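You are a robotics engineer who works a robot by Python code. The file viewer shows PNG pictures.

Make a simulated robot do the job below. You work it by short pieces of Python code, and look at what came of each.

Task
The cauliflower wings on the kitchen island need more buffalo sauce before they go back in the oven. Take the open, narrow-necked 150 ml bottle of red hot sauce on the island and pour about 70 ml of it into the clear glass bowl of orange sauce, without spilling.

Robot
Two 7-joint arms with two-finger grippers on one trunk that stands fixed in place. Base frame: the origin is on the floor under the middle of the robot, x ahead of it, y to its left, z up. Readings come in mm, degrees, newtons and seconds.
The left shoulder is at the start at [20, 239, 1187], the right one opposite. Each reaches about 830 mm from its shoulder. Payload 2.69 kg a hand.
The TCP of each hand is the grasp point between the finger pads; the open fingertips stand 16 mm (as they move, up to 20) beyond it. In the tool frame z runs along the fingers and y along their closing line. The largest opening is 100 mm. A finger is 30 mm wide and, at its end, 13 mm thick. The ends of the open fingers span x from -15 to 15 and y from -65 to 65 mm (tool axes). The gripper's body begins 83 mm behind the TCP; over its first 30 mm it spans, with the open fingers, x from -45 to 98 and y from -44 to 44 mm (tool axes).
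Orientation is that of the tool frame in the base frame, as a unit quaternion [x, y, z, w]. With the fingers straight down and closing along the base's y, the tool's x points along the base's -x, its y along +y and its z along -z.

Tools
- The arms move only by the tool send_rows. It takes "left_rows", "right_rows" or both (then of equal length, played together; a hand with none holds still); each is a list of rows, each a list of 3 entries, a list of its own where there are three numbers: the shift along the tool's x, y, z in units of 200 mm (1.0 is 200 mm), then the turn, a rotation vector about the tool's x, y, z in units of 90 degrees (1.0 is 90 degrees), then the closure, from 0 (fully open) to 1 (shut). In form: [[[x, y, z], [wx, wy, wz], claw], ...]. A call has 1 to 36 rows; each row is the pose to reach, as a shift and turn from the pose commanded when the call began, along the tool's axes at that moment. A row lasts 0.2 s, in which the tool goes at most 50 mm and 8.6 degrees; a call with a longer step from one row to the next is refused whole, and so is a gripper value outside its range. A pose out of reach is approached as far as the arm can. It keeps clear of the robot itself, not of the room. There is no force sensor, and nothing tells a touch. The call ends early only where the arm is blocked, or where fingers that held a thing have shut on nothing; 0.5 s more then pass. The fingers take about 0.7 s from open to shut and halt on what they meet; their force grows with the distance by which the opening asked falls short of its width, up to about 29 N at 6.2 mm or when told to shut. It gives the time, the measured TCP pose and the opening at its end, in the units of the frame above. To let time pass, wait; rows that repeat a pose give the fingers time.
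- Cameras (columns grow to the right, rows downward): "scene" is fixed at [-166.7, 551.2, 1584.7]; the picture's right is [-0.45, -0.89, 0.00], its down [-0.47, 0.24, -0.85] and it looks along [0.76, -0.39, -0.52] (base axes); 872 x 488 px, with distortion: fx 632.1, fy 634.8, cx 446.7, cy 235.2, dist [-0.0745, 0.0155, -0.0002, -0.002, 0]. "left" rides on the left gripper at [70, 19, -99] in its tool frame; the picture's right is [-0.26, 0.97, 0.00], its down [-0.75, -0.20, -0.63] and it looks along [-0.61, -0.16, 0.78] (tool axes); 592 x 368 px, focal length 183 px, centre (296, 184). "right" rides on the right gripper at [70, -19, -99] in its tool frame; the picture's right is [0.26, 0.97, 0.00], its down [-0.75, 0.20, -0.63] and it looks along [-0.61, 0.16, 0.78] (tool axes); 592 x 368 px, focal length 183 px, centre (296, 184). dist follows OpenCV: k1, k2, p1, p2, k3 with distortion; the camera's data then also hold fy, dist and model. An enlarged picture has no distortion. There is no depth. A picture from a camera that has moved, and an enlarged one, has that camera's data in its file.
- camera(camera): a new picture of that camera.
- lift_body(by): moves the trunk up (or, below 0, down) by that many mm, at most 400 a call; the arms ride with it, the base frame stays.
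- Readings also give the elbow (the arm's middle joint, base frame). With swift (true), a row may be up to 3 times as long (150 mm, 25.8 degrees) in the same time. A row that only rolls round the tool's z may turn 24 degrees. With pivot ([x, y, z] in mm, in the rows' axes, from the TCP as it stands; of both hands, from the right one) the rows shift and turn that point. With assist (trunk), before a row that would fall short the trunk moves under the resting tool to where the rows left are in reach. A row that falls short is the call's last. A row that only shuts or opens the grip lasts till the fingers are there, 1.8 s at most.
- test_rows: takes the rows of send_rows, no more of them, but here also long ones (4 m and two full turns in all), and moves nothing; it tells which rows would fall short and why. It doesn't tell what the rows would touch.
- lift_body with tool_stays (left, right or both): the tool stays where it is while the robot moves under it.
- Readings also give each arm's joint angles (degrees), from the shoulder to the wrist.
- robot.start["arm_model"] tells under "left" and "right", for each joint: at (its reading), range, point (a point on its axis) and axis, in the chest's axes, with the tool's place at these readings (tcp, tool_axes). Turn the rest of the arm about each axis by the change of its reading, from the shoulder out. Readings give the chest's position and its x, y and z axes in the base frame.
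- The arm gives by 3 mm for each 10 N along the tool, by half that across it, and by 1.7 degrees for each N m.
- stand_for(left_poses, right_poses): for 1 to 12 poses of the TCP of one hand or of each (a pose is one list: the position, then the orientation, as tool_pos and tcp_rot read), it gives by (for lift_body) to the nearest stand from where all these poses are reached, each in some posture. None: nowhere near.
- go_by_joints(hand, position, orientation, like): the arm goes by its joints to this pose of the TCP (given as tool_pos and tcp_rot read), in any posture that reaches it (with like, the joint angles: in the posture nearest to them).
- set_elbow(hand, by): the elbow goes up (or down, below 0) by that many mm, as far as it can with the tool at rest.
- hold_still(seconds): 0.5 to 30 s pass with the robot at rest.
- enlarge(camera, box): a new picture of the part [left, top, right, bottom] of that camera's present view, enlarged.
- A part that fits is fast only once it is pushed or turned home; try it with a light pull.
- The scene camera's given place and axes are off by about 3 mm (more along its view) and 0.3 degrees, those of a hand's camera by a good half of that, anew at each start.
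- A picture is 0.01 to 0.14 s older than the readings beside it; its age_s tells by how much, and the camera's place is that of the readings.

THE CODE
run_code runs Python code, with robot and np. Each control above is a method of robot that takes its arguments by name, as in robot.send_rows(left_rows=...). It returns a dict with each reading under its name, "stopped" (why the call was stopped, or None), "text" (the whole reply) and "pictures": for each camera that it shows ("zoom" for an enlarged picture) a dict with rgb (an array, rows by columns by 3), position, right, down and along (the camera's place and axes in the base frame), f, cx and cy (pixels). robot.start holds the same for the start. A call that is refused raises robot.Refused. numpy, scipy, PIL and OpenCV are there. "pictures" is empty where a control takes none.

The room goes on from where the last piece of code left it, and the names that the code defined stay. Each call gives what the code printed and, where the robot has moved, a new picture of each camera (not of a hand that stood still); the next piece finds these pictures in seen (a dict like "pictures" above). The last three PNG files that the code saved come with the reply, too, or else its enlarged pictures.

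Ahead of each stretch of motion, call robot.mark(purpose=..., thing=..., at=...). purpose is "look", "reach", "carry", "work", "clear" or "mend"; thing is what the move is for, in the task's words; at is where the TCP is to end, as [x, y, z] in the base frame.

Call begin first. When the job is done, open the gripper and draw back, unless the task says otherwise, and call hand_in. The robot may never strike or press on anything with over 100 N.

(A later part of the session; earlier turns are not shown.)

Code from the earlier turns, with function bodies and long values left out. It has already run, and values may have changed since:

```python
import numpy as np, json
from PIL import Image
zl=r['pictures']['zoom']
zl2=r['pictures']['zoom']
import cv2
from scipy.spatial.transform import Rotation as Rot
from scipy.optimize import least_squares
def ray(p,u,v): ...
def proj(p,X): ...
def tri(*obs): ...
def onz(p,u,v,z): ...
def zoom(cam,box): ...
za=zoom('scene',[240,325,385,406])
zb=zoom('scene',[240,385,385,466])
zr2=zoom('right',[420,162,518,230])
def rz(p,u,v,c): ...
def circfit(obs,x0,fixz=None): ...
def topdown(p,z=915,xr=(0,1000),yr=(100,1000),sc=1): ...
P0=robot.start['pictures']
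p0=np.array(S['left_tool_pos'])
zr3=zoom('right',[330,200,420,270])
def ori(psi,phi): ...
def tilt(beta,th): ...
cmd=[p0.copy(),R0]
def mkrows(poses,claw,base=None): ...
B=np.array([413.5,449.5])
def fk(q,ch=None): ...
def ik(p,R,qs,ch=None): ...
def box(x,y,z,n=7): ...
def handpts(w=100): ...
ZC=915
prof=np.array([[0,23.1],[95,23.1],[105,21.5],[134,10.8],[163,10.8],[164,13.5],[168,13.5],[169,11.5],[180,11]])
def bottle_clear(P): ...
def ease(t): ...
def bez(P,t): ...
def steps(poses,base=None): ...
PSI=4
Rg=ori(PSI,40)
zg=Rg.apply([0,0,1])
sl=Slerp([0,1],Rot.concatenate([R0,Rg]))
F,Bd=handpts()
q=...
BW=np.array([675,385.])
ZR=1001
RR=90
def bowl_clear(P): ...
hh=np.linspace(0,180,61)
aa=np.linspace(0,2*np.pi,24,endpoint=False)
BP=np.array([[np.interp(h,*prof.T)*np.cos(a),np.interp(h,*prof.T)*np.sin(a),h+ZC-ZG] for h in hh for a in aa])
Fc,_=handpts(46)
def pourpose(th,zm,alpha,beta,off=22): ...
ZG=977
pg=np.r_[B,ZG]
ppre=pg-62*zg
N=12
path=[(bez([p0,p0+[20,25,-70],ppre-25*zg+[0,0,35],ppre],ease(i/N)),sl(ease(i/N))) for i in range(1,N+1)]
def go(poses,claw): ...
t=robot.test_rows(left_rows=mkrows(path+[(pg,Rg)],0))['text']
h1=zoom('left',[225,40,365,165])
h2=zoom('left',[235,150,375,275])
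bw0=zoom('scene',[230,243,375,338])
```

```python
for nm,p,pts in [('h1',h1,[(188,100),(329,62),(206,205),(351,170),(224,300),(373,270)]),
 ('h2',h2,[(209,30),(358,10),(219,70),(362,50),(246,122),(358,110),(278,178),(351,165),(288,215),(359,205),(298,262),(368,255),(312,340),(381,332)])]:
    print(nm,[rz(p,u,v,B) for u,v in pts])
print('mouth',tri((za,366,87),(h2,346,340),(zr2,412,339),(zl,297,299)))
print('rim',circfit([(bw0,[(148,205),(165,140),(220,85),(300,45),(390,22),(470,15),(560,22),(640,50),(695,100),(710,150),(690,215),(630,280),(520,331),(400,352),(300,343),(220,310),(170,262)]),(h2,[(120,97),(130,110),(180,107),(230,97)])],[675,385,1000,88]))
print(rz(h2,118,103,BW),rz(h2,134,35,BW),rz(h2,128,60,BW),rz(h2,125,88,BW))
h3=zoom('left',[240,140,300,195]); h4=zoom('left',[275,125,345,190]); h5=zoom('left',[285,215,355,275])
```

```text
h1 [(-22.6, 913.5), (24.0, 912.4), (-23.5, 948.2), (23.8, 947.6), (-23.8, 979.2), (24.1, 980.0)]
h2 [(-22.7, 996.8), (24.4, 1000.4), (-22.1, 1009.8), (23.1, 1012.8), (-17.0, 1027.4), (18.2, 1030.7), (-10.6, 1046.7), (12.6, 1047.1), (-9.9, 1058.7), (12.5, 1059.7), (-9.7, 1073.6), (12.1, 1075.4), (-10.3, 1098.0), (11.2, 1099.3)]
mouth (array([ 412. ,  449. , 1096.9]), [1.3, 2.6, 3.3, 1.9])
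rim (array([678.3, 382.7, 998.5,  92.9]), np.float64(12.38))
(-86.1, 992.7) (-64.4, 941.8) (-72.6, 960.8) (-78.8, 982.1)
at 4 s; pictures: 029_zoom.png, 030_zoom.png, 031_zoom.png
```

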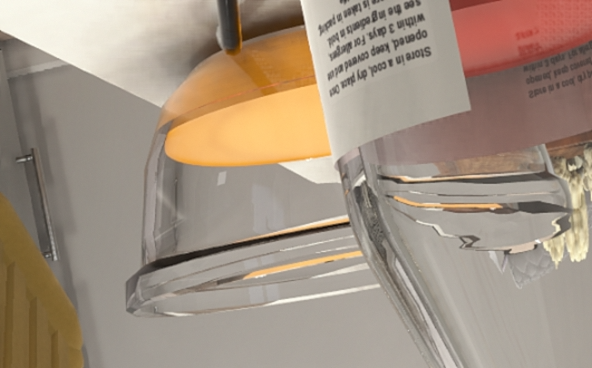

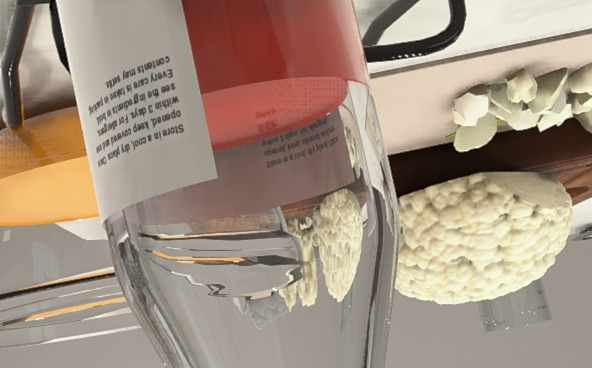

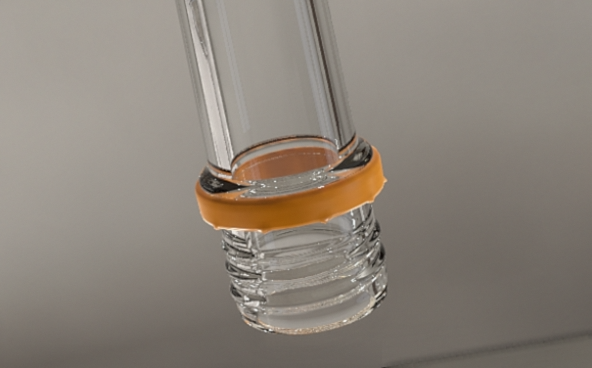

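```python
B=np.array([411.5,450.])
print('h4',[rz(h4,u,v,B) for u,v in [(368,85),(347,90),(383,150),(362,155),(398,225),(377,228),(398,290),(380,290),(388,360),(370,360),(104,220),(80,120)]])
print('h5',[rz(h5,u,v,B) for u,v in [(191,80),(343,60),(216,85),(319,70),(231,165),(338,148),(243,322),(387,295),(260,240),(348,225),(268,300),(358,285)]])
def oncyl(p,u,v,c,r,far=False):
    o,d=ray(p,u,v);a=d[:2]@d[:2];b=2*d[:2]@(o[:2]-c);cc=(o[:2]-c)@(o[:2]-c)-r*r
    t=(-b+(1 if far else -1)*np.sqrt(b*b-4*a*c))/(2*a);return (o+t*d).round(1)
print('liq near',oncyl(h4,205,93,B,23.2),oncyl(h4,280,79,B,23.2),oncyl(h4,340,78,B,23.2),'far',oncyl(h4,215,145,B,20.4,True))
print('liq bottom',oncyl(h1,255,40,B,23.2),oncyl(h1,220,53,B,23.2),'glass bottom',oncyl(h1,250,27,B,22))
print('scene liq near',oncyl(zb,420,193,B,23.2),'far',oncyl(zb,425,53,B,20.4,True),'bottom',oncyl(zb,460,421,B,23.2),oncyl(zb,460,432,B,22))
print('top',oncyl(h5,315,333,B,10))
print('rim fixed z',circfit([(bw0,[(148,205),(165,140),(220,85),(300,45),(390,22),(470,15),(560,22),(640,50),(695,100),(710,150),(690,215),(630,280),(520,331),(400,352),(300,343),(220,310),(170,262)])],[675,385,1000,88],fixz=993))
print([rz(h3,u,v,np.array([680,381.])) for u,v in [(126,310),(127,280),(141,265),(143,200),(152,145),(166,135),(165,105),(195,68)]])
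print('rim top near/far',oncyl(h3,340,255,np.array([680,381.]),86),oncyl(h3,340,294,np.array([680,381.]),86,True))
```

```text
h4 [(23.3, 988.2), (19.9, 988.1), (23.5, 998.9), (20.1, 998.8), (23.4, 1011.1), (20.1, 1010.8), (21.3, 1021.2), (18.5, 1020.6), (17.5, 1031.8), (14.7, 1031.2), (-22.9, 1000.6), (-23.6, 983.9)]
h5 [(-10.5, 1062.8), (12.1, 1064.1), (-7.0, 1064.3), (8.4, 1065.0), (-7.2, 1076.3), (8.8, 1076.7), (-10.1, 1099.1), (11.5, 1098.9), (-5.2, 1088.0), (8.0, 1088.1), (-5.8, 1096.8), (7.6, 1096.9)]
Traceback (most recent call last):
  File "code15", line 8, in <module>
    print('liq near',oncyl(h4,205,93,B,23.2),oncyl(h4,280,79,B,23.2),oncyl(h4,340,78,B,23.2),'far',oncyl(h4,215,145,B,20.4,True))
                     ~~~~~^^^^^^^^^^^^^^^^^^
  File "code15", line 7, in oncyl
    t=(-b+(1 if far else -1)*np.sqrt(b*b-4*a*c))/(2*a);return (o+t*d).round(1)
                                                                 ~^~
ValueError: operands could not be broadcast together with shapes (2,) (3,)
at 4 s; pictures: none, as the robot has not moved
```

```python
def oncyl(p,u,v,c,r,far=False):
    o,d=ray(p,u,v);a=d[:2]@d[:2];b=2*d[:2]@(o[:2]-c);cc=(o[:2]-c)@(o[:2]-c)-r*r
    t=(-b+(1 if far else -1)*np.sqrt(b*b-4*a*cc))/(2*a);return (o+t*d).round(1)
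print('liq near',oncyl(h4,205,93,B,23.2),oncyl(h4,280,79,B,23.2),oncyl(h4,340,78,B,23.2),'far',oncyl(h4,215,145,B,20.4,True))
print('liq bottom',oncyl(h1,255,40,B,23.2),oncyl(h1,220,53,B,23.2),'glass bottom',oncyl(h1,250,27,B,22))
print('scene liq near',oncyl(zb,420,193,B,23.2),'far',oncyl(zb,425,53,B,20.4,True),'bottom',oncyl(zb,460,421,B,23.2),oncyl(zb,460,432,B,22))
print('top',oncyl(h5,315,333,B,10))
print('rim fixed z',circfit([(bw0,[(148,205),(165,140),(220,85),(300,45),(390,22),(470,15),(560,22),(640,50),(695,100),(710,150),(690,215),(630,280),(520,331),(400,352),(300,343),(220,310),(170,262)])],[675,385,1000,88],fixz=993))
print([rz(h3,u,v,np.array([680,381.])) for u,v in [(126,310),(127,280),(141,265),(143,200),(152,145),(166,135),(165,105),(195,68)]])
print('rim top near/far',oncyl(h3,340,255,np.array([680,381.]),86),oncyl(h3,340,294,np.array([680,381.]),86,True))
```

```text
liq near [388.3 448.6 989.2] [390.3 459.4 989.1] [397.1 468.2 989.1] far [431.5 446.  987.5]
liq bottom [388.5 452.7 916.5] [389.6 442.3 916.5] glass bottom [389.6 452.  911.6]
scene liq near [389.6 457.7 994.4] far [431.2 444.8 991.1] bottom [389.4 457.2 923.2] [390.8 457.3 918.3]
top [ 401.5  450.4 1098.4]
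rim fixed z (array([ 689.1,  382.5, 1009.9,   90.3]), np.float64(2.36))
[(-84.6, 995.3), (-82.4, 985.2), (-76.8, 980.8), (-72.0, 958.5), (-65.4, 939.7), (-60.1, 936.8), (-58.4, 926.1), (-45.7, 914.3)]
rim top near/far [594.4 389.3 996.9] [761.6 353.8 998.6]
at 4 s; pictures: none, as the robot has not moved
```

```python
B=np.array([410.,450.]); pg=np.r_[B+[1,0],ZG]
a=cmd[0].copy()
path=[(a+(pg-a)*ease(i/5),Rg) for i in range(1,6)]
r=go(path+[(pg,Rg)],[0,0,0.1,0.2,0.3,1])
```

```text
t 6.4 stopped None pos [410.8 449.2 977. ] err [-0.2 -0.8  0. ] roterr [0.06 0.16 0.2 ] w 44.8 q [132.8, 10.0, -41.9, 133.2, 134.5, -63.0, -155.2] elbow [265.8, 314.0, 1386.6] chest [21.1, 0.9, 1185.9]
at 6 s; pictures: scene, left
```

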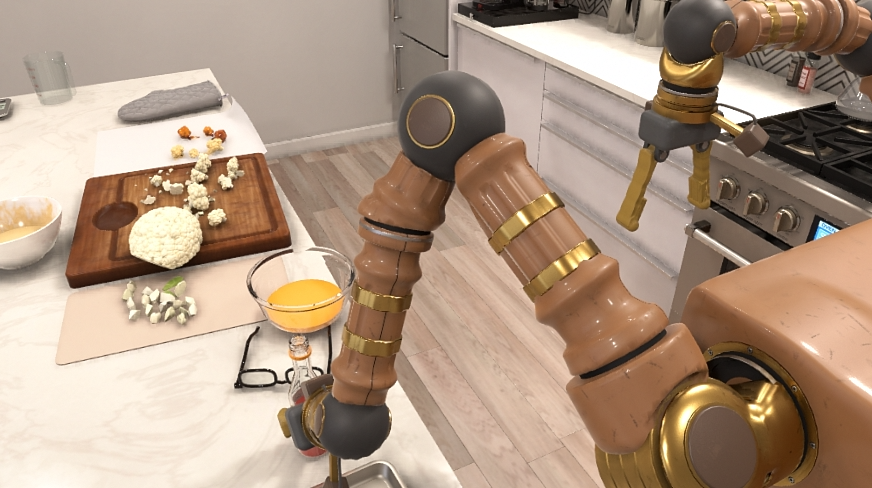

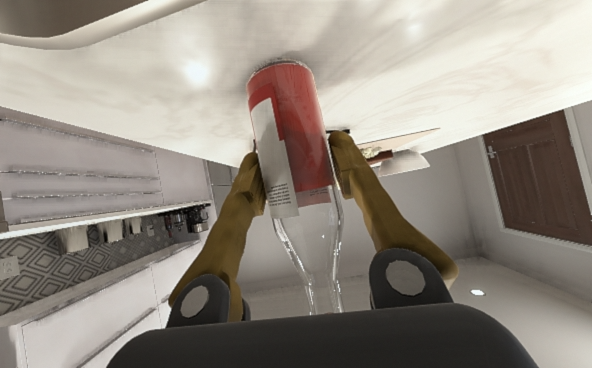

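```python
rg=r; Lg=seen['left']
g1=zoom('left',[215,50,375,190]); g2=zoom('left',[225,175,385,320]); g3=zoom('scene',[240,325,385,470])
# inner profile (height above counter, radius)
inner=np.array([[5,20.2],[97,20.2],[105,18.3],[116,14.5],[132,8.3],[136,7.8],[163,7.6],[168,6.7],[181,6.7]])
def vox(inner,st=0.5):
    h=np.arange(inner[0,0]+st/2,inner[-1,0],st); u=np.arange(-25+st/4,25,st/2)
    H,U=np.meshgrid(h,u,indexing='ij'); Rr=np.interp(H,*inner.T); W=2*np.sqrt(np.maximum(Rr**2-U**2,0))*st*st/2/1000
    return H,U,W
H,U,W=vox(inner)
print('cap',W.sum(),'V0',W[H<76].sum())
def vleft(th,head=0):
    t=np.radians(th); Z=H*np.cos(t)+U*np.sin(t); zl_=181*np.cos(t)-6.7*np.sin(t)+head; return W[Z<zl_].sum()
for th in (60,65,70,72,74,76,78,80,82,84,86,88,90,91,92,93,94,95,96,98,100): print(th,[round(vleft(th,h),1) for h in (0,2,4,8)])
```

```text
cap 151.79668820819296 V0 91.03564946317098
60 [np.float64(150.1), np.float64(150.7), np.float64(151.1), np.float64(151.7)]
65 [np.float64(149.6), np.float64(150.3), np.float64(150.9), np.float64(151.6)]
70 [np.float64(148.9), np.float64(149.8), np.float64(150.6), np.float64(151.5)]
72 [np.float64(148.5), np.float64(149.5), np.float64(150.4), np.float64(151.5)]
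74 [np.float64(146.8), np.float64(149.0), np.float64(150.1), np.float64(151.4)]
76 [np.float64(143.5), np.float64(147.0), np.float64(149.4), np.float64(151.3)]
78 [np.float64(138.2), np.float64(143.0), np.float64(146.9), np.float64(151.1)]
80 [np.float64(129.8), np.float64(136.3), np.float64(141.9), np.float64(149.6)]
82 [np.float64(116.5), np.float64(125.4), np.float64(133.3), np.float64(145.3)]
84 [np.float64(98.9), np.float64(109.0), np.float64(118.8), np.float64(136.3)]
86 [np.float64(79.6), np.float64(90.1), np.float64(100.7), np.float64(120.9)]
88 [np.float64(59.8), np.float64(70.3), np.float64(81.1), np.float64(102.7)]
90 [np.float64(40.5), np.float64(50.4), np.float64(60.9), np.float64(82.7)]
91 [np.float64(31.8), np.float64(41.2), np.float64(51.4), np.float64(73.0)]
92 [np.float64(23.5), np.float64(32.2), np.float64(42.0), np.float64(63.1)]
93 [np.float64(16.0), np.float64(23.8), np.float64(32.9), np.float64(53.4)]
94 [np.float64(9.6), np.float64(16.2), np.float64(24.5), np.float64(44.0)]
95 [np.float64(5.0), np.float64(9.9), np.float64(17.0), np.float64(35.0)]
96 [np.float64(2.3), np.float64(5.6), np.float64(10.9), np.float64(26.8)]
98 [np.float64(0.2), np.float64(1.3), np.float64(3.9), np.float64(14.1)]
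100 [np.float64(0.0), np.float64(0.1), np.float64(1.0), np.float64(7.0)]
at 6 s; pictures: 034_zoom.png, 035_zoom.png, 036_zoom.png
```

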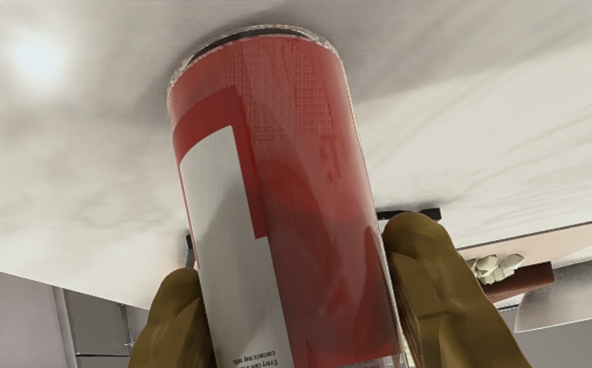

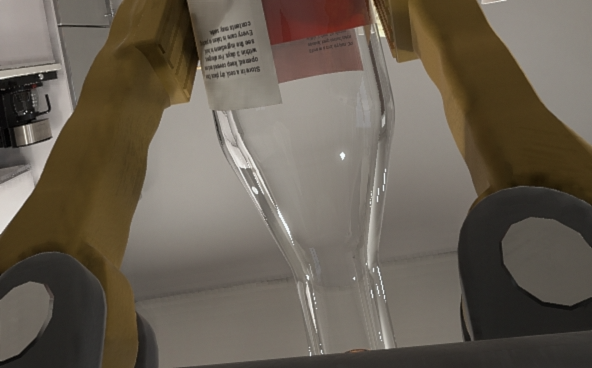

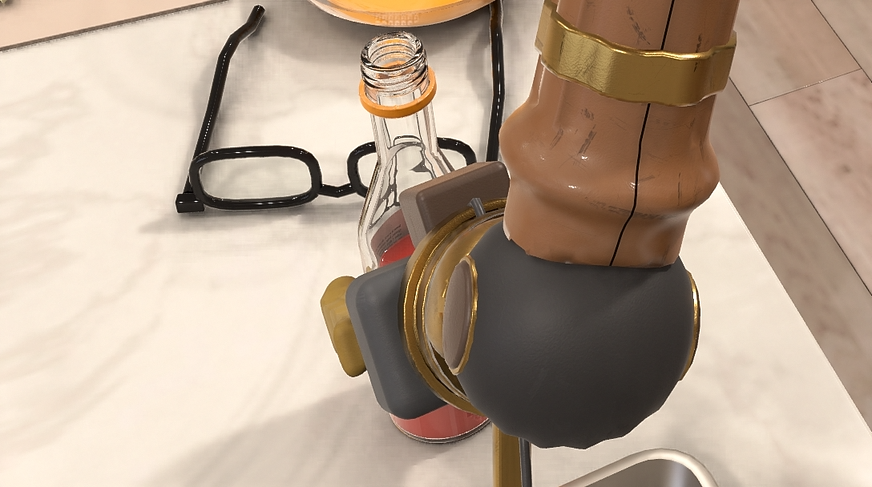

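```python
for c in ([410,450.],[408,450.]):
  c=np.array(c)
  for nm,p,pts in [('g1',g1,[(167,102),(341,58),(181,185),(360,140),(194,255),(378,215)]),
   ('g2',g2,[(211,110),(390,85),(219,145),(395,125),(255,218),(390,200),(293,277),(381,265),(305,330),(391,320)])]:
    print(nm,[rz(p,u,v,c) for u,v in pts])
  print('liq',oncyl(g2,310,33,c,23),'bot',oncyl(g1,250,38,c,23),oncyl(g1,248,25,c,21.5))
print(onz(za,366,87,1097),onz(g3,391,50,1097))
# bowl rim: outer silhouettes in several views
rimobs=[(bw0,[(148,205),(165,140),(220,85),(300,45),(390,22),(470,15),(560,22),(640,50),(695,100),(710,150),(690,215),(630,280),(520,331),(400,352),(300,343),(220,310),(170,262)])]
def circfit2(obs,z):
    P=np.array([onz(p,u,v,z)[:2] for p,pts in obs for u,v in pts])
    s=least_squares(lambda q:np.hypot(*(P-q[:2]).T)-q[2],[680,380,80]);return s.x.round(1),np.std(s.fun).round(2)
print(circfit2(rimobs,993),circfit2([(zl2,[(132,225),(142,180),(180,145),(240,123),(300,123),(360,140),(405,175),(418,215),(400,258),(350,292),(280,305),(220,303),(160,278)])],991))
print(circfit2([(zr3,[(145,255),(155,222),(185,190),(225,171),(250,163),(152,290),(180,312),(215,322),(250,324)])],991))
```

```text
g1 [(-21.0, 914.7), (25.2, 913.5), (-21.5, 936.5), (25.6, 935.1), (-21.7, 954.7), (26.2, 954.6)]
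g2 [(-20.8, 1002.7), (26.0, 1005.2), (-20.5, 1011.9), (25.2, 1015.3), (-15.1, 1032.4), (20.1, 1034.1), (-8.4, 1049.6), (14.5, 1050.4), (-8.1, 1063.4), (14.2, 1064.4)]
liq [388.8 459.  988.3] bot [387.5 454.8 916.4] [389.  454.8 912.4]
g1 [(-20.5, 915.9), (25.0, 914.7), (-21.0, 937.4), (25.4, 936.0), (-21.1, 955.3), (25.9, 955.1)]
g2 [(-20.3, 1002.5), (25.7, 1004.9), (-20.0, 1011.5), (24.9, 1014.9), (-14.7, 1031.7), (20.0, 1033.3), (-8.1, 1048.6), (14.5, 1049.4), (-7.8, 1062.2), (14.1, 1063.2)]
liq [386.9 459.  988.3] bot [385.5 454.9 917.8] [387.1 454.9 913.8]
[ 413.82  448.94 1097.  ] [ 414.16  451.51 1097.  ]
(array([689.1, 382.5,  90.3]), np.float64(2.36)) (array([686.6, 383.6,  90.5]), np.float64(2.29))
(array([679.7, 387.2,  97.4]), np.float64(1.56))
at 6 s; pictures: none, as the robot has not moved
```

```python
pm=np.array(rg['left_tool_pos']);Rm=Rot.from_quat(rg['left_tcp_rot'])
def toolx(p,u,v,x):
    o,d=ray(p,u,v);o=Rm.inv().apply(o-pm);d=Rm.inv().apply(d);return (o+d*(x-o[0])/d[0]).round(1)
for uv in [(340,131),(352,139),(368,163),(382,190),(400,215),(420,237),(445,254),(458,272)]: print(uv,toolx(Lg,*uv,0),toolx(Lg,*uv,10))
BW=np.array([686,383.]); ZR=998; RR=90
fing=[]
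for s in (1,-1):
    for z in np.linspace(-83,20,25):
        yo=np.interp(-z,[-20,0,40,70,83],[37,40,44,55,56])
        for x in (-15,-7,0,7,15):
            for y in (yo-14,yo): fing.append([x,s*y,z])
Fc=np.array(fing)
Bd=np.r_[box((-35,35),(-50,50),(-115,-83),11),box((-45,45),(-42,42),(-160,-83),11),box((45,98),(-5,44),(-125,-83)),Bd[-300:]]
MO=np.array([-1,2,1096-ZG])   # mouth from TCP, base axes at the grasp
BP=np.array([[np.interp(h,*prof.T)*np.cos(a)-1,np.interp(h,*prof.T)*np.sin(a)+2,h+ZC-ZG] for h in hh for a in aa])
def pourpose(th,zm,alpha,beta,off=22):
    T=tilt(beta,th)*Rot.from_euler('z',beta-alpha-PSI,degrees=True)
    d=np.array([np.cos(np.radians(beta)),np.sin(np.radians(beta))])
    m=np.r_[BW-off*d,zm]; return m-T.apply(MO),T*Rg
def clr(p,R):
    T=R*Rg.inv(); return [float(bowl_clear(x).round()) for x in (p+T.apply(BP),p+R.apply(Fc),p+R.apply(Bd))]
for alpha,beta in [(75,110),(65,115),(60,120),(50,125)]:
  for off in (20,28):
    out=[]
    for th in (60,70,80,86,94):
        for zm in range(1020,1150,2):
            p,R=pourpose(th,zm,alpha,beta,off)
            if min(clr(p,R))>=14: break
        out.append((th,zm))
    print(alpha,beta,off,out,clr(p,R),p.round(),'wrist px',proj(P0['scene'],p+R.apply([[0,0,-205],[-45,0,-83]])).round().tolist(),'mouth px',proj(P0['scene'],p+(R*Rg.inv()).apply(MO)).round())
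```

```text
(340, 131) [ 0.  40.3 48.4] [10.  37.6 27.2]
(352, 139) [ 0.  46.1 29.8] [10.  42.5 11.2]
(368, 163) [ 0.  47.8 -4.9] [ 10.   43.9 -18.6]
(382, 190) [  0.   47.2 -30.2] [ 10.   43.5 -40.3]
(400, 215) [  0.   48.8 -47.4] [ 10.   44.9 -55. ]
(420, 237) [  0.   51.3 -59.1] [ 10.   46.9 -65. ]
(445, 254) [  0.   55.6 -66.8] [ 10.   50.7 -71.7]
(458, 272) [  0.   55.8 -73.1] [ 10.   50.9 -77.1]
75 110 20 [(60, 1100), (70, 1078), (80, 1062), (86, 1054), (94, 1044)] [31.0, 15.0, 15.0] [ 735.  253. 1054.] wrist px [[359.0, 264.0], [335.0, 239.0]] mouth px [[308. 246.]]
75 110 28 [(60, 1094), (70, 1072), (80, 1058), (86, 1050), (94, 1046)] [35.0, 22.0, 15.0] [ 737.  246. 1056.] wrist px [[364.0, 261.0], [339.0, 236.0]] mouth px [[312. 243.]]
65 115 20 [(60, 1102), (70, 1074), (80, 1050), (86, 1040), (94, 1034)] [21.0, 18.0, 14.0] [ 746.  258. 1044.] wrist px [[359.0, 249.0], [333.0, 239.0]] mouth px [[308. 251.]]
65 115 28 [(60, 1092), (70, 1062), (80, 1044), (86, 1042), (94, 1036)] [25.0, 25.0, 14.0] [ 749.  251. 1046.] wrist px [[363.0, 246.0], [337.0, 236.0]] mouth px [[311. 247.]]
60 120 20 [(60, 1102), (70, 1070), (80, 1048), (86, 1038), (94, 1030)] [17.0, 20.0, 15.0] [ 757.  264. 1040.] wrist px [[361.0, 240.0], [332.0, 238.0]] mouth px [[307. 252.]]
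60 120 28 [(60, 1092), (70, 1060), (80, 1044), (86, 1036), (94, 1032)] [21.0, 26.0, 15.0] [ 761.  257. 1042.] wrist px [[364.0, 236.0], [335.0, 235.0]] mouth px [[311. 249.]]
50 125 20 [(60, 1102), (70, 1064), (80, 1048), (86, 1038), (94, 1026)] [14.0, 25.0, 20.0] [ 767.  271. 1035.] wrist px [[355.0, 223.0], [329.0, 236.0]] mouth px [[307. 254.]]
50 125 28 [(60, 1082), (70, 1060), (80, 1044), (86, 1034), (94, 1024)] [14.0, 29.0, 18.0] [ 772.  264. 1033.] wrist px [[358.0, 222.0], [332.0, 235.0]] mouth px [[310. 253.]]
at 6 s; pictures: none, as the robot has not moved
```

```python
AL,BE,OFF=65,115,24
def zmf(th): return float(np.interp(th,[50,60,70,76,80,86,94,100],[1128,1102,1076,1061,1053,1044,1038,1038]))
def pp(th): return pourpose(th,zmf(th),AL,BE,OFF)
THE=76
pe,Re=pp(THE)
def carry(s):
    p=bez([pg,pg+[0,0,130],[520,330,1110],pe+[-40,-10,75],pe],s)
    u=np.clip((s-0.3)/0.7,0,1); th=THE*(u*u*(2-u))
    yaw=(BE-AL-PSI)*ease(np.clip((s-0.12)/0.88,0,1))
    return p,tilt(AL+PSI+yaw,th)*Rot.from_euler('z',yaw,degrees=True)*Rg,th
N=26; cp=[]; qq=np.array(rg['left_joint angles'])
for i in range(1,N+1):
    p,R,th=carry(ease(i/N)); cp.append((p,R)); T=R*Rg.inv(); qq,e=ik(p-[20,-1,-4.6],R,qq)
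    print(i,p.round(),round(th),clr(p,R),'minz',(p+T.apply(BP))[:,2].min().round(),(p+R.apply(Bd))[:,2].min().round(),'mouth',(p+T.apply(MO)).round(),qq.round())
print(steps(cp))
print(robot.test_rows(left_rows=mkrows(cp+[pp(t) for t in (80,86,90,94,100)],1))['text'])
```

```text
1 [411. 450. 979.] 0 [171.0, 161.0, 228.0] minz 917.0 958.0 mouth [ 410.  452. 1098.] [ 133.   10.  -42.  133.  133.  -62. -155.]
2 [411. 450. 986.] 0 [171.0, 160.0, 230.0] minz 924.0 964.0 mouth [ 410.  452. 1105.] [ 134.    9.  -43.  134.  133.  -62. -154.]
3 [412. 449. 995.] 0 [170.0, 159.0, 233.0] minz 933.0 973.0 mouth [ 411.  451. 1114.] [ 136.    8.  -43.  134.  131.  -61. -153.]
4 [ 414.  447. 1007.] 0 [168.0, 157.0, 236.0] minz 945.0 985.0 mouth [ 413.  449. 1126.] [ 138.    7.  -44.  134.  130.  -59. -151.]
5 [ 417.  444. 1021.] 0 [164.0, 154.0, 238.0] minz 959.0 999.0 mouth [ 416.  446. 1140.] [ 140.    5.  -44.  135.  129.  -57. -149.]
6 [ 423.  438. 1035.] 0 [158.0, 151.0, 240.0] minz 973.0 1013.0 mouth [ 422.  440. 1154.] [ 143.    3.  -44.  135.  127.  -55. -146.]
7 [ 431.  431. 1048.] 0 [148.0, 146.0, 240.0] minz 986.0 1026.0 mouth [ 430.  433. 1167.] [ 145.    0.  -43.  135.  127.  -52. -143.]
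8 [ 442.  420. 1061.] 0 [135.0, 139.0, 238.0] minz 999.0 1039.0 mouth [ 441.  422. 1180.] [ 147.   -3.  -41.  134.  128.  -49. -140.]
9 [ 457.  408. 1072.] 0 [119.0, 131.0, 233.0] minz 1010.0 1050.0 mouth [ 456.  410. 1191.] [ 148.   -6.  -38.  133.  130.  -45. -136.]
10 [ 475.  393. 1081.] 0 [101.0, 122.0, 225.0] minz 1019.0 1059.0 mouth [ 474.  395. 1200.] [ 149.  -10.  -34.  132.  133.  -39. -131.]
11 [ 497.  377. 1088.] 2 [83.0, 112.0, 215.0] minz 1025.0 1067.0 mouth [ 496.  383. 1207.] [ 150.  -11.  -30.  128.  135.  -32. -125.]
12 [ 521.  360. 1093.] 6 [65.0, 101.0, 203.0] minz 1029.0 1073.0 mouth [ 521.  373. 1211.] [ 151.  -10.  -24.  123.  135.  -23. -118.]
13 [ 547.  342. 1096.] 11 [51.0, 89.0, 190.0] minz 1030.0 1077.0 mouth [ 546.  366. 1213.] [ 152.   -7.  -18.  118.  136.  -14. -113.]
14 [ 574.  325. 1097.] 17 [41.0, 75.0, 175.0] minz 1030.0 1080.0 mouth [ 571.  361. 1210.] [ 150.   -3.  -12.  111.  138.   -6. -109.]
15 [ 601.  309. 1095.] 24 [37.0, 64.0, 159.0] minz 1029.0 1081.0 mouth [ 594.  358. 1204.] [ 148.    1.   -7.  104.  141.   -1. -106.]
16 [ 628.  295. 1092.] 31 [36.0, 56.0, 144.0] minz 1027.0 1081.0 mouth [ 615.  357. 1193.] [ 144.    4.   -4.   98.  145.    2. -103.]
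17 [ 653.  283. 1088.] 39 [41.0, 49.0, 129.0] minz 1024.0 1079.0 mouth [ 633.  356. 1179.] [ 141.    6.   -1.   93.  148.    3. -100.]
18 [ 675.  274. 1082.] 46 [49.0, 45.0, 115.0] minz 1021.0 1076.0 mouth [ 648.  356. 1163.] [137.   8.   2.  88. 151.   2. -97.]
19 [ 695.  266. 1075.] 53 [53.0, 39.0, 100.0] minz 1018.0 1072.0 mouth [ 660.  356. 1145.] [133.  10.   5.  84. 153.  -0. -95.]
20 [ 711.  261. 1067.] 59 [52.0, 33.0, 85.0] minz 1014.0 1067.0 mouth [ 671.  356. 1127.] [130.  12.   7.  81. 154.  -2. -93.]
21 [ 724.  258. 1059.] 64 [48.0, 30.0, 70.0] minz 1010.0 1062.0 mouth [ 679.  356. 1109.] [126.  14.  10.  78. 155.  -5. -92.]
22 [ 733.  257. 1051.] 69 [41.0, 28.0, 56.0] minz 1006.0 1052.0 mouth [ 686.  357. 1093.] [123.  16.  12.  76. 155.  -7. -92.]
23 [ 740.  256. 1044.] 72 [34.0, 26.0, 45.0] minz 1002.0 1043.0 mouth [ 690.  359. 1080.] [121.  18.  15.  75. 154.  -8. -91.]
24 [ 744.  256. 1039.] 74 [28.0, 22.0, 36.0] minz 998.0 1034.0 mouth [ 694.  360. 1070.] [119.  19.  18.  73. 153.  -9. -91.]
25 [ 746.  257. 1035.] 76 [24.0, 20.0, 31.0] minz 996.0 1028.0 mouth [ 696.  361. 1063.] [117.  20.  19.  73. 152. -10. -91.]
26 [ 747.  257. 1034.] 76 [23.0, 19.0, 29.0] minz 995.0 1026.0 mouth [ 696.  361. 1061.] [117.  21.  20.  72. 151. -10. -91.]
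(np.float64(32.0), np.float64(8.6))
every row is in reach
at 6 s; pictures: scene
```

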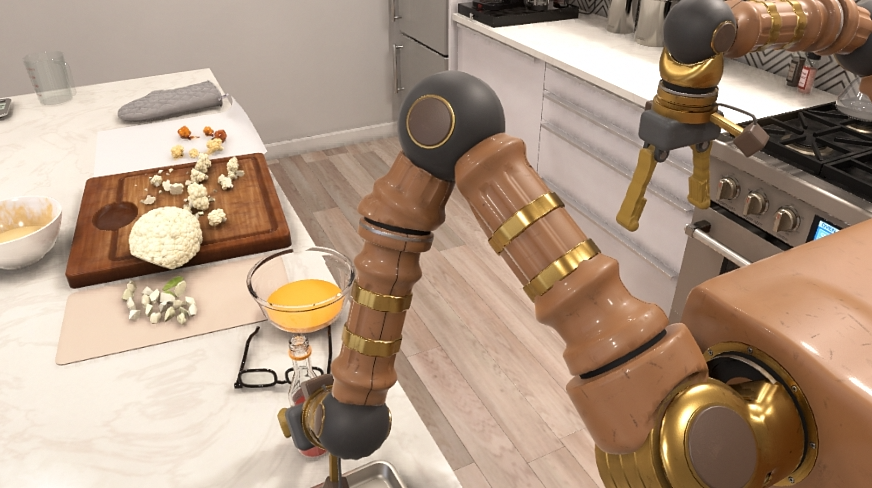

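```python
THE=73; pe,Re=pp(THE); N=30
cp=[carry(ease(i/N))[:2] for i in range(1,N+1)]
print(steps(cp),min(min(clr(*x)) for x in cp))
robot.mark(purpose='carry',thing='bottle of red hot sauce, to over the glass bowl of orange sauce',at=pe.tolist())
r=go(cp,1)
```

```text
(np.float64(27.7), np.float64(7.2)) 19.0
t 13.5 stopped None pos [ 744.9  258.4 1037.8] err [-1.  -0.   2.6] roterr [-0.17 -0.05 -0.1 ] w 44.8 q [119.8, 15.9, 12.6, 72.5, 139.9, -11.0, -74.2] elbow [305.2, 319.1, 1318.7] chest [21.4, 0.9, 1185.3]
at 14 s; pictures: scene, left
```

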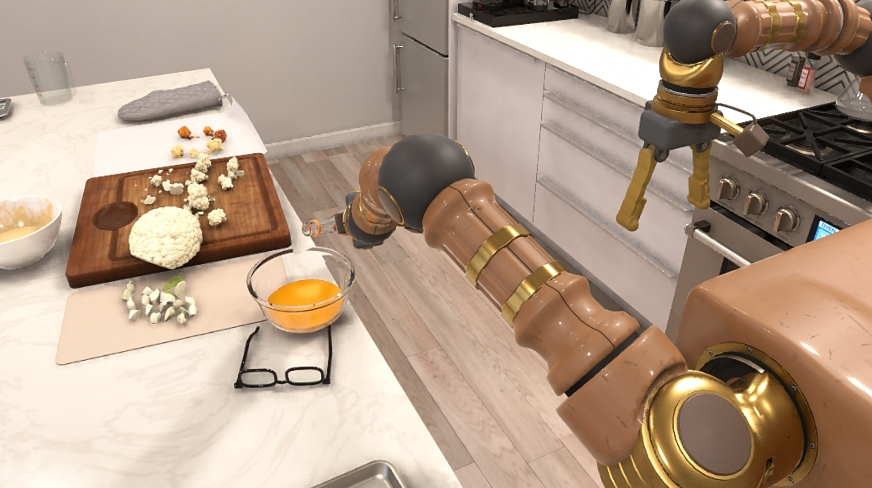

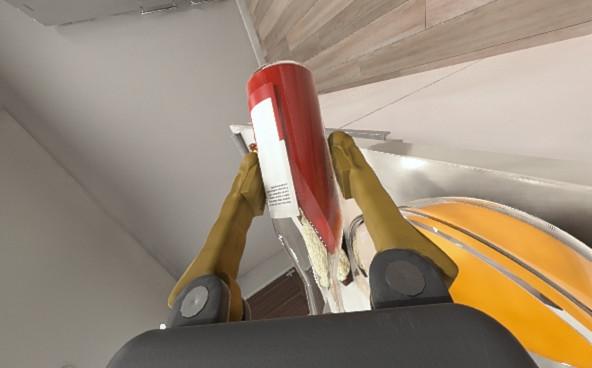

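```python
def state(r):
    p=np.array(r['left_tool_pos']);R=Rot.from_quat(r['left_tcp_rot']);T=R*Rm.inv()
    ax=T.apply([0,0,1]); return p,T,np.degrees(np.arccos(ax[2]))
p,T,th=state(r); m=p+T.apply(MO); print(m,th,proj(P0['scene'],m))
SB=[225,205,385,340]
bw1=zoom('scene',[230,243,375,338])
s1=zoom('scene',SB); print(proj(s1,[m,[m[0],m[1],940]]))
l1=zoom('left',[200,50,420,320])
rr=zoom('right',[290,200,410,300]); print(proj(rr,[m,[m[0],m[1],940]]))
r73=r; L73=seen['left']
```

```text
[ 694.96  361.28 1070.79] 73.17631115335973 [[307.32 230.19]]
[[446.74  90.78]
 [478.9  329.55]]
[[386.41 268.53]
 [340.68 129.75]]
at 14 s; pictures: 042_zoom.png, 043_zoom.png, 044_zoom.png
```

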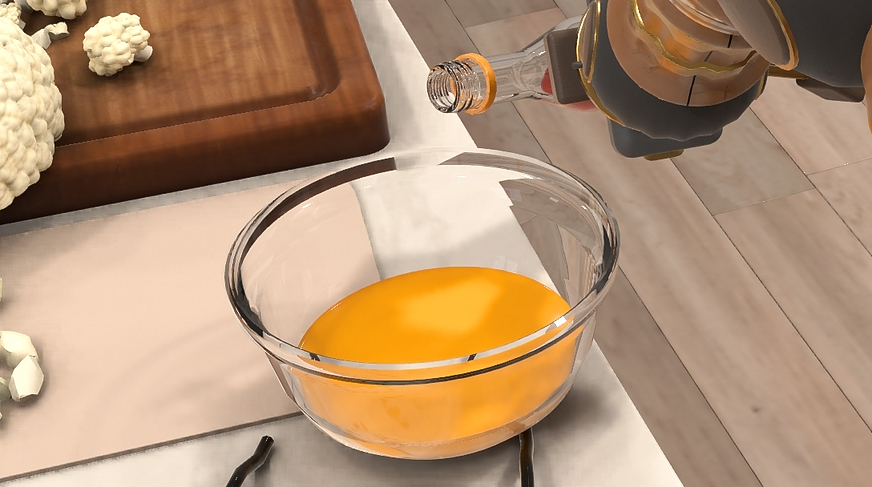

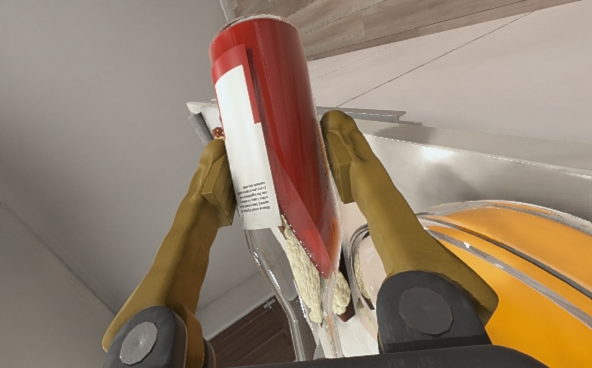

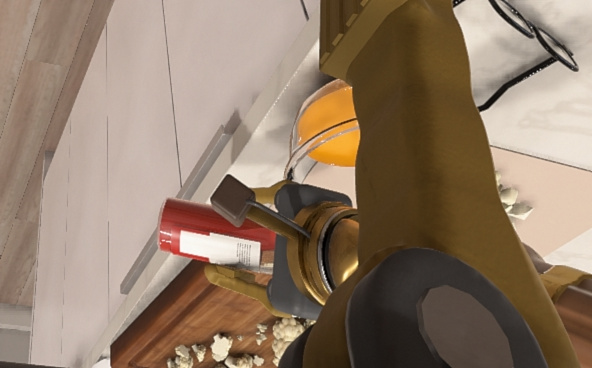

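```python
Bh=np.array([408.3,452.3]); Z0=913.3
def tobottle(z,r):
    p=np.array(r['left_tool_pos']);R=Rot.from_quat(r['left_tcp_rot'])
    # use the camera axes (finer than the quaternion)
    A=np.c_[z['right'],z['down'],z['along']]; A0=np.c_[Lg['right'],Lg['down'],Lg['along']]
    T=Rot.from_matrix(A@A0.T)
    zz=dict(z); zz.update({k:Lg[k] for k in ('position','right','down','along')})
    return zz,T.inv().apply([0,0,1])
def volmap(z,r):
    zz,up=tobottle(z,r); th=np.arccos(up[2])
    hgt,wd=z['rgb'].shape[:2]; u,v=np.meshgrid(np.arange(wd)+.5,np.arange(hgt)+.5)
    d=((u-zz['cx'])/zz['f'])[...,None]*zz['right']+((v-zz['cy'])/zz['f'])[...,None]*zz['down']+zz['along']; d/=np.linalg.norm(d,axis=-1,keepdims=True)
    o=np.broadcast_to(zz['position']-np.r_[Bh,Z0],d.shape)
    def hit(o,d,rad):
        a=(d[...,:2]**2).sum(-1);b=2*(d[...,:2]*o[...,:2]).sum(-1);c=(o[...,:2]**2).sum(-1)-rad*rad
        with np.errstate(invalid='ignore'): t=(-b-np.sqrt(b*b-4*a*c))/(2*a)
        return o+t[...,None]*d
    X=hit(o,d,23.0); n=X.copy();n[...,2]=0;n/=23.0
    ci=-(n*d).sum(-1,keepdims=True);e=1/1.5; d2=e*d+(e*ci-np.sqrt(1-e*e*(1-ci*ci)))*n
    Y=hit(X,d2,20.2); lev=Y@up
    Z=(H*np.cos(th)+U*np.sin(th)).ravel(); i=np.argsort(Z); V=np.interp(lev,Z[i],np.cumsum(W.ravel()[i]))
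    V[~((Y[...,2]>6)&(Y[...,2]<98))]=np.nan
    return V,np.degrees(th)
def showvol(z,r,levels,name):
    V,th=volmap(z,r); k=2
    im=cv2.resize(z['rgb'],None,fx=k,fy=k,interpolation=cv2.INTER_CUBIC); im=(255*(im/255.)**0.75).astype(np.uint8)
    for j,L in enumerate(levels):
        rows=[v for v in range(0,V.shape[0],18) if np.isfinite(V[v]).any() and np.nanmin(abs(V[v]-L))<0.7]
        for v in rows:
            u=np.nanargmin(abs(V[v]-L)); cv2.circle(im,(int(u*k+1),int(v*k+1)),1,(0,255,255),-1)
        if rows:
            v=rows[min(len(rows)-1,1+j%4)];u=np.nanargmin(abs(V[v]-L)); cv2.putText(im,str(L),(int(u*k-8),int(v*k-5)),0,0.45,(0,255,0),1)
    Image.fromarray(im).save(name); return V,th
LB=[225,55,385,245]
l1=zoom('left',LB); V,th=showvol(l1,r,[70,80,90,100],'vol.png'); print(th)
```

```text
73.0797486325275
at 14 s; pictures: vol.png
```

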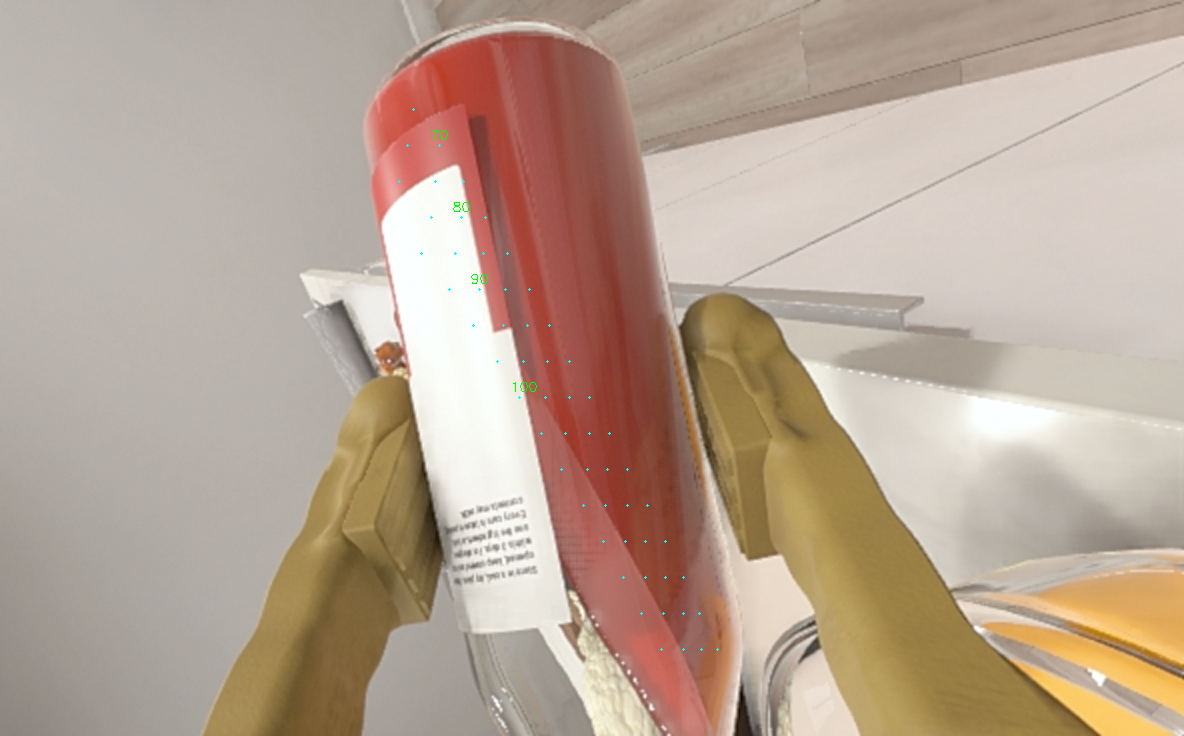

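```python
robot.mark(purpose='work',thing='pour about 70 ml of red hot sauce into the glass bowl of orange sauce',at=pp(93)[0].tolist())
ths=[73.6,75,76.8,78.6,80.2,81.6,82.7,83.6,84.3,84.9,85.4,85.9,86.3,86.7,87.1,87.4,87.7,88]
r=go([pp(t) for t in ths],1)
def look(levels):
    global l1,s1,V
    l1=zoom('left',LB); s1=zoom('scene',SB); Image.fromarray(s1['rgb']).save('s.png')
    V,th=showvol(l1,r,levels,'vol.png'); print('tilt',th)
look([50,60,70,80,90])
```

```text
t 17.3 stopped None pos [ 747.   253.7 1041.3] err [-0.9 -0.4  1.4] roterr [ 0.1   0.06 -0.37] w 44.8 q [115.0, 24.9, 23.5, 73.1, 135.5, -18.6, -73.1] elbow [300.6, 362.9, 1290.0] chest [21.3, 1.0, 1185.3]
tilt 87.76048418993737
at 17 s; pictures: scene, left, s.png, vol.png
```

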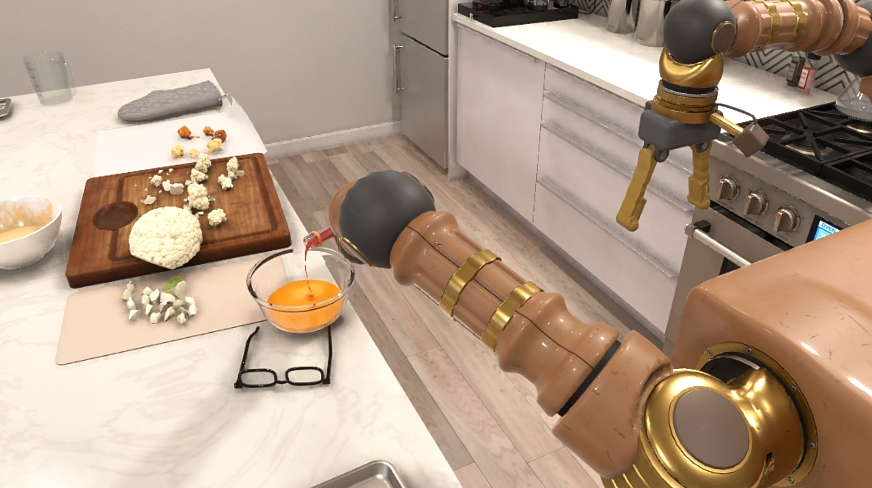

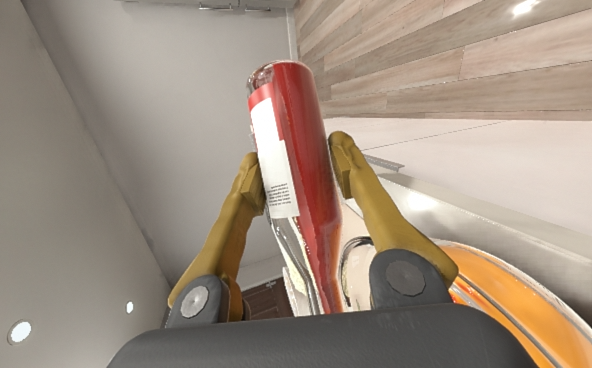

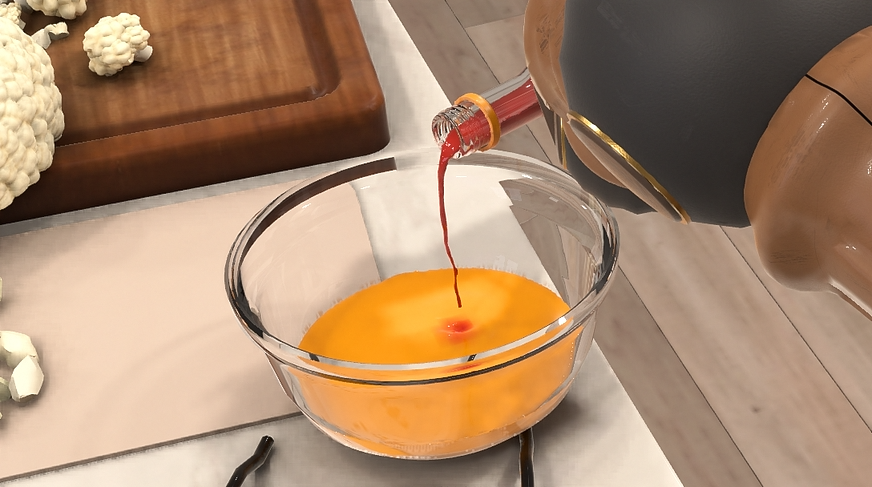

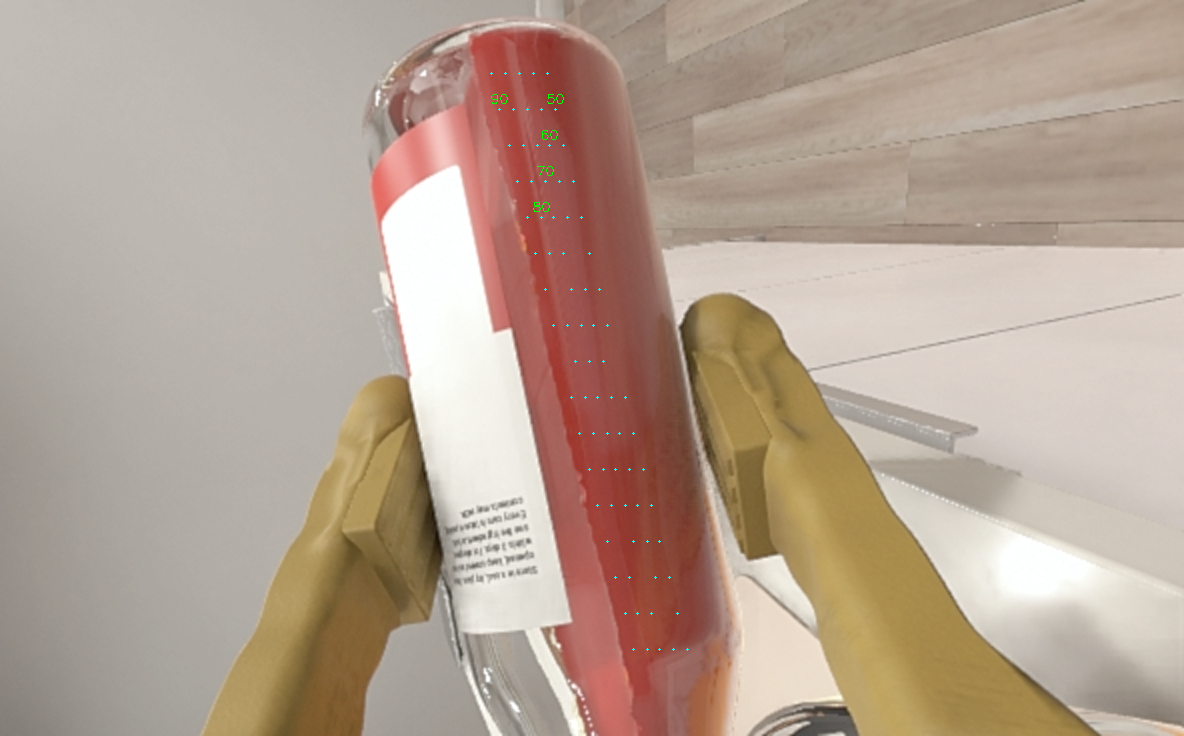

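```python
r=go([pp(t) for t in np.linspace(88,91,16)[1:]],1)
look([40,50,60,70,80,90])
```

```text
t 24.6 stopped None pos [ 747.9  255.2 1044.3] err [-0.   1.1  0.5] roterr [ 0.11  0.07 -0.35] w 44.8 q [113.7, 27.7, 27.6, 73.5, 134.7, -19.0, -74.5] elbow [295.9, 378.5, 1279.5] chest [20.3, 1.1, 1186.4]
tilt 90.85814929920996
at 25 s; pictures: scene, left, s.png, vol.png
```

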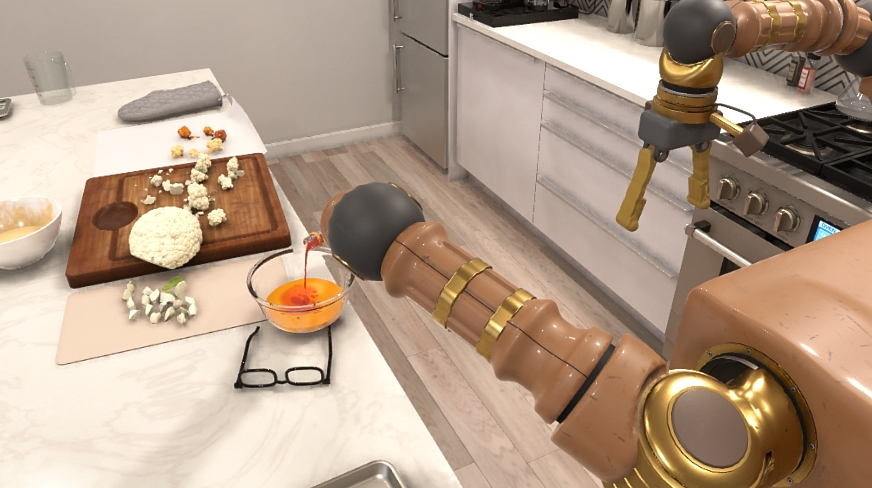

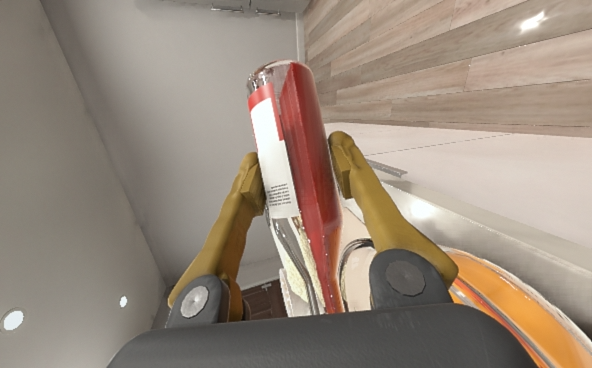

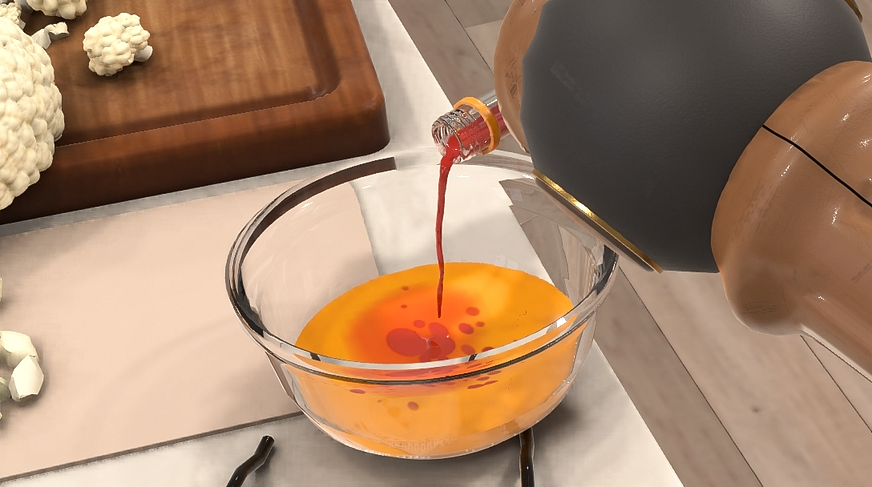

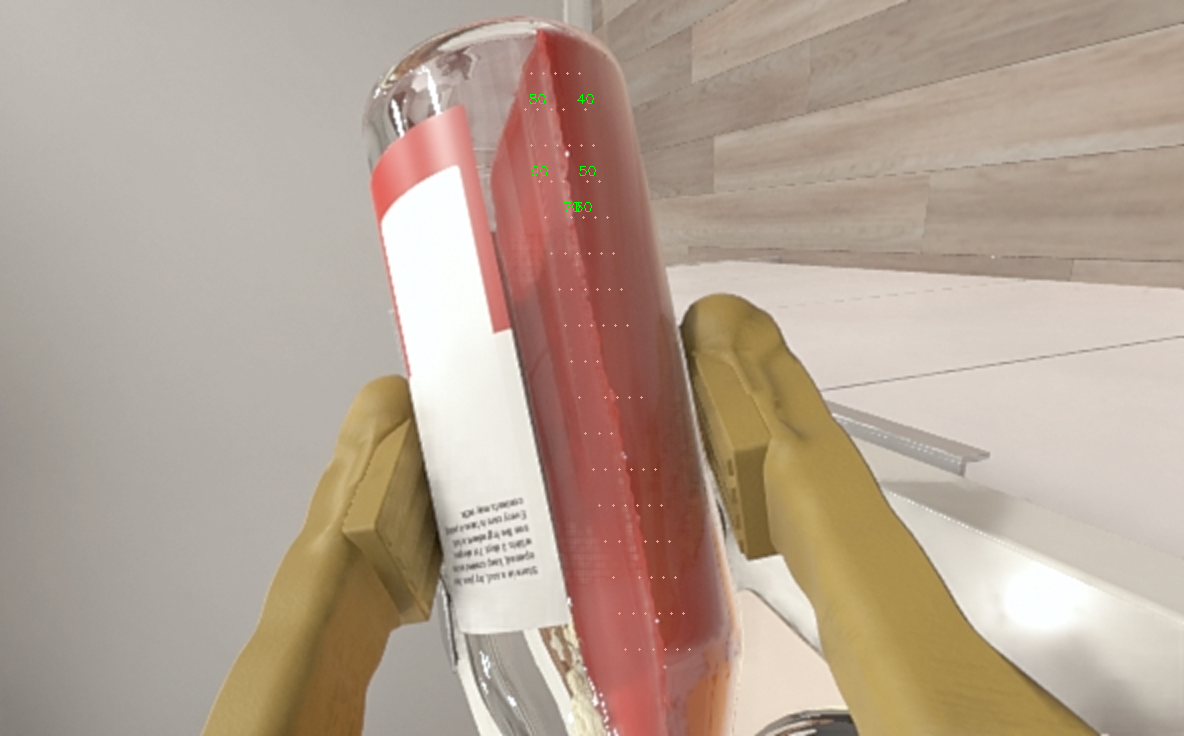

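```python
lA=l1; rA=r; VA=V
lB=zoom('left',LB)
r=go([pp(t) for t in np.linspace(91,93,10)[1:]],1)
look([20,30,40,50,60])
def readvol(z,V,rows=(110,300),lo=8,hi=85):
    g=z['rgb'].astype(float); g=g[...,0]+g[...,1]+g[...,2]; xs=np.arange(lo,hi,0.5); P=[]
    for v in range(*rows):
        ok=np.isfinite(V[v]); a=V[v][ok]; i=np.argsort(a); P.append(np.interp(xs,a[i],g[v][ok][i]))
    P=np.median(P,0); d=P[4:]-P[:-4]; x=xs[2:-2]
    from scipy.signal import find_peaks
    pk,_=find_peaks(d,height=6); return [(float(x[i]),round(float(d[i]))) for i in pk]
print('A',readvol(lA,VA)); print('B',readvol(lB,volmap(lB,rA)[0])); print('now',readvol(l1,V))
```

```text
t 30.8 stopped None pos [ 747.1  254.2 1047.7] err [-0.7 -0.1  1.2] roterr [-0.19  0.11 -0.04] w 44.8 q [113.2, 28.7, 28.8, 73.8, 134.5, -20.2, -73.9] elbow [296.0, 379.1, 1277.9] chest [20.2, 0.9, 1186.4]
tilt 93.18250363548574
A [(37.5, 6), (49.0, 10), (63.5, 30), (66.0, 13), (67.5, 16)]
B [(46.0, 26), (48.0, 25), (56.5, 17)]
now [(37.5, 8), (38.5, 9), (43.0, 29), (50.5, 21)]
at 31 s; pictures: scene, s.png, vol.png
```

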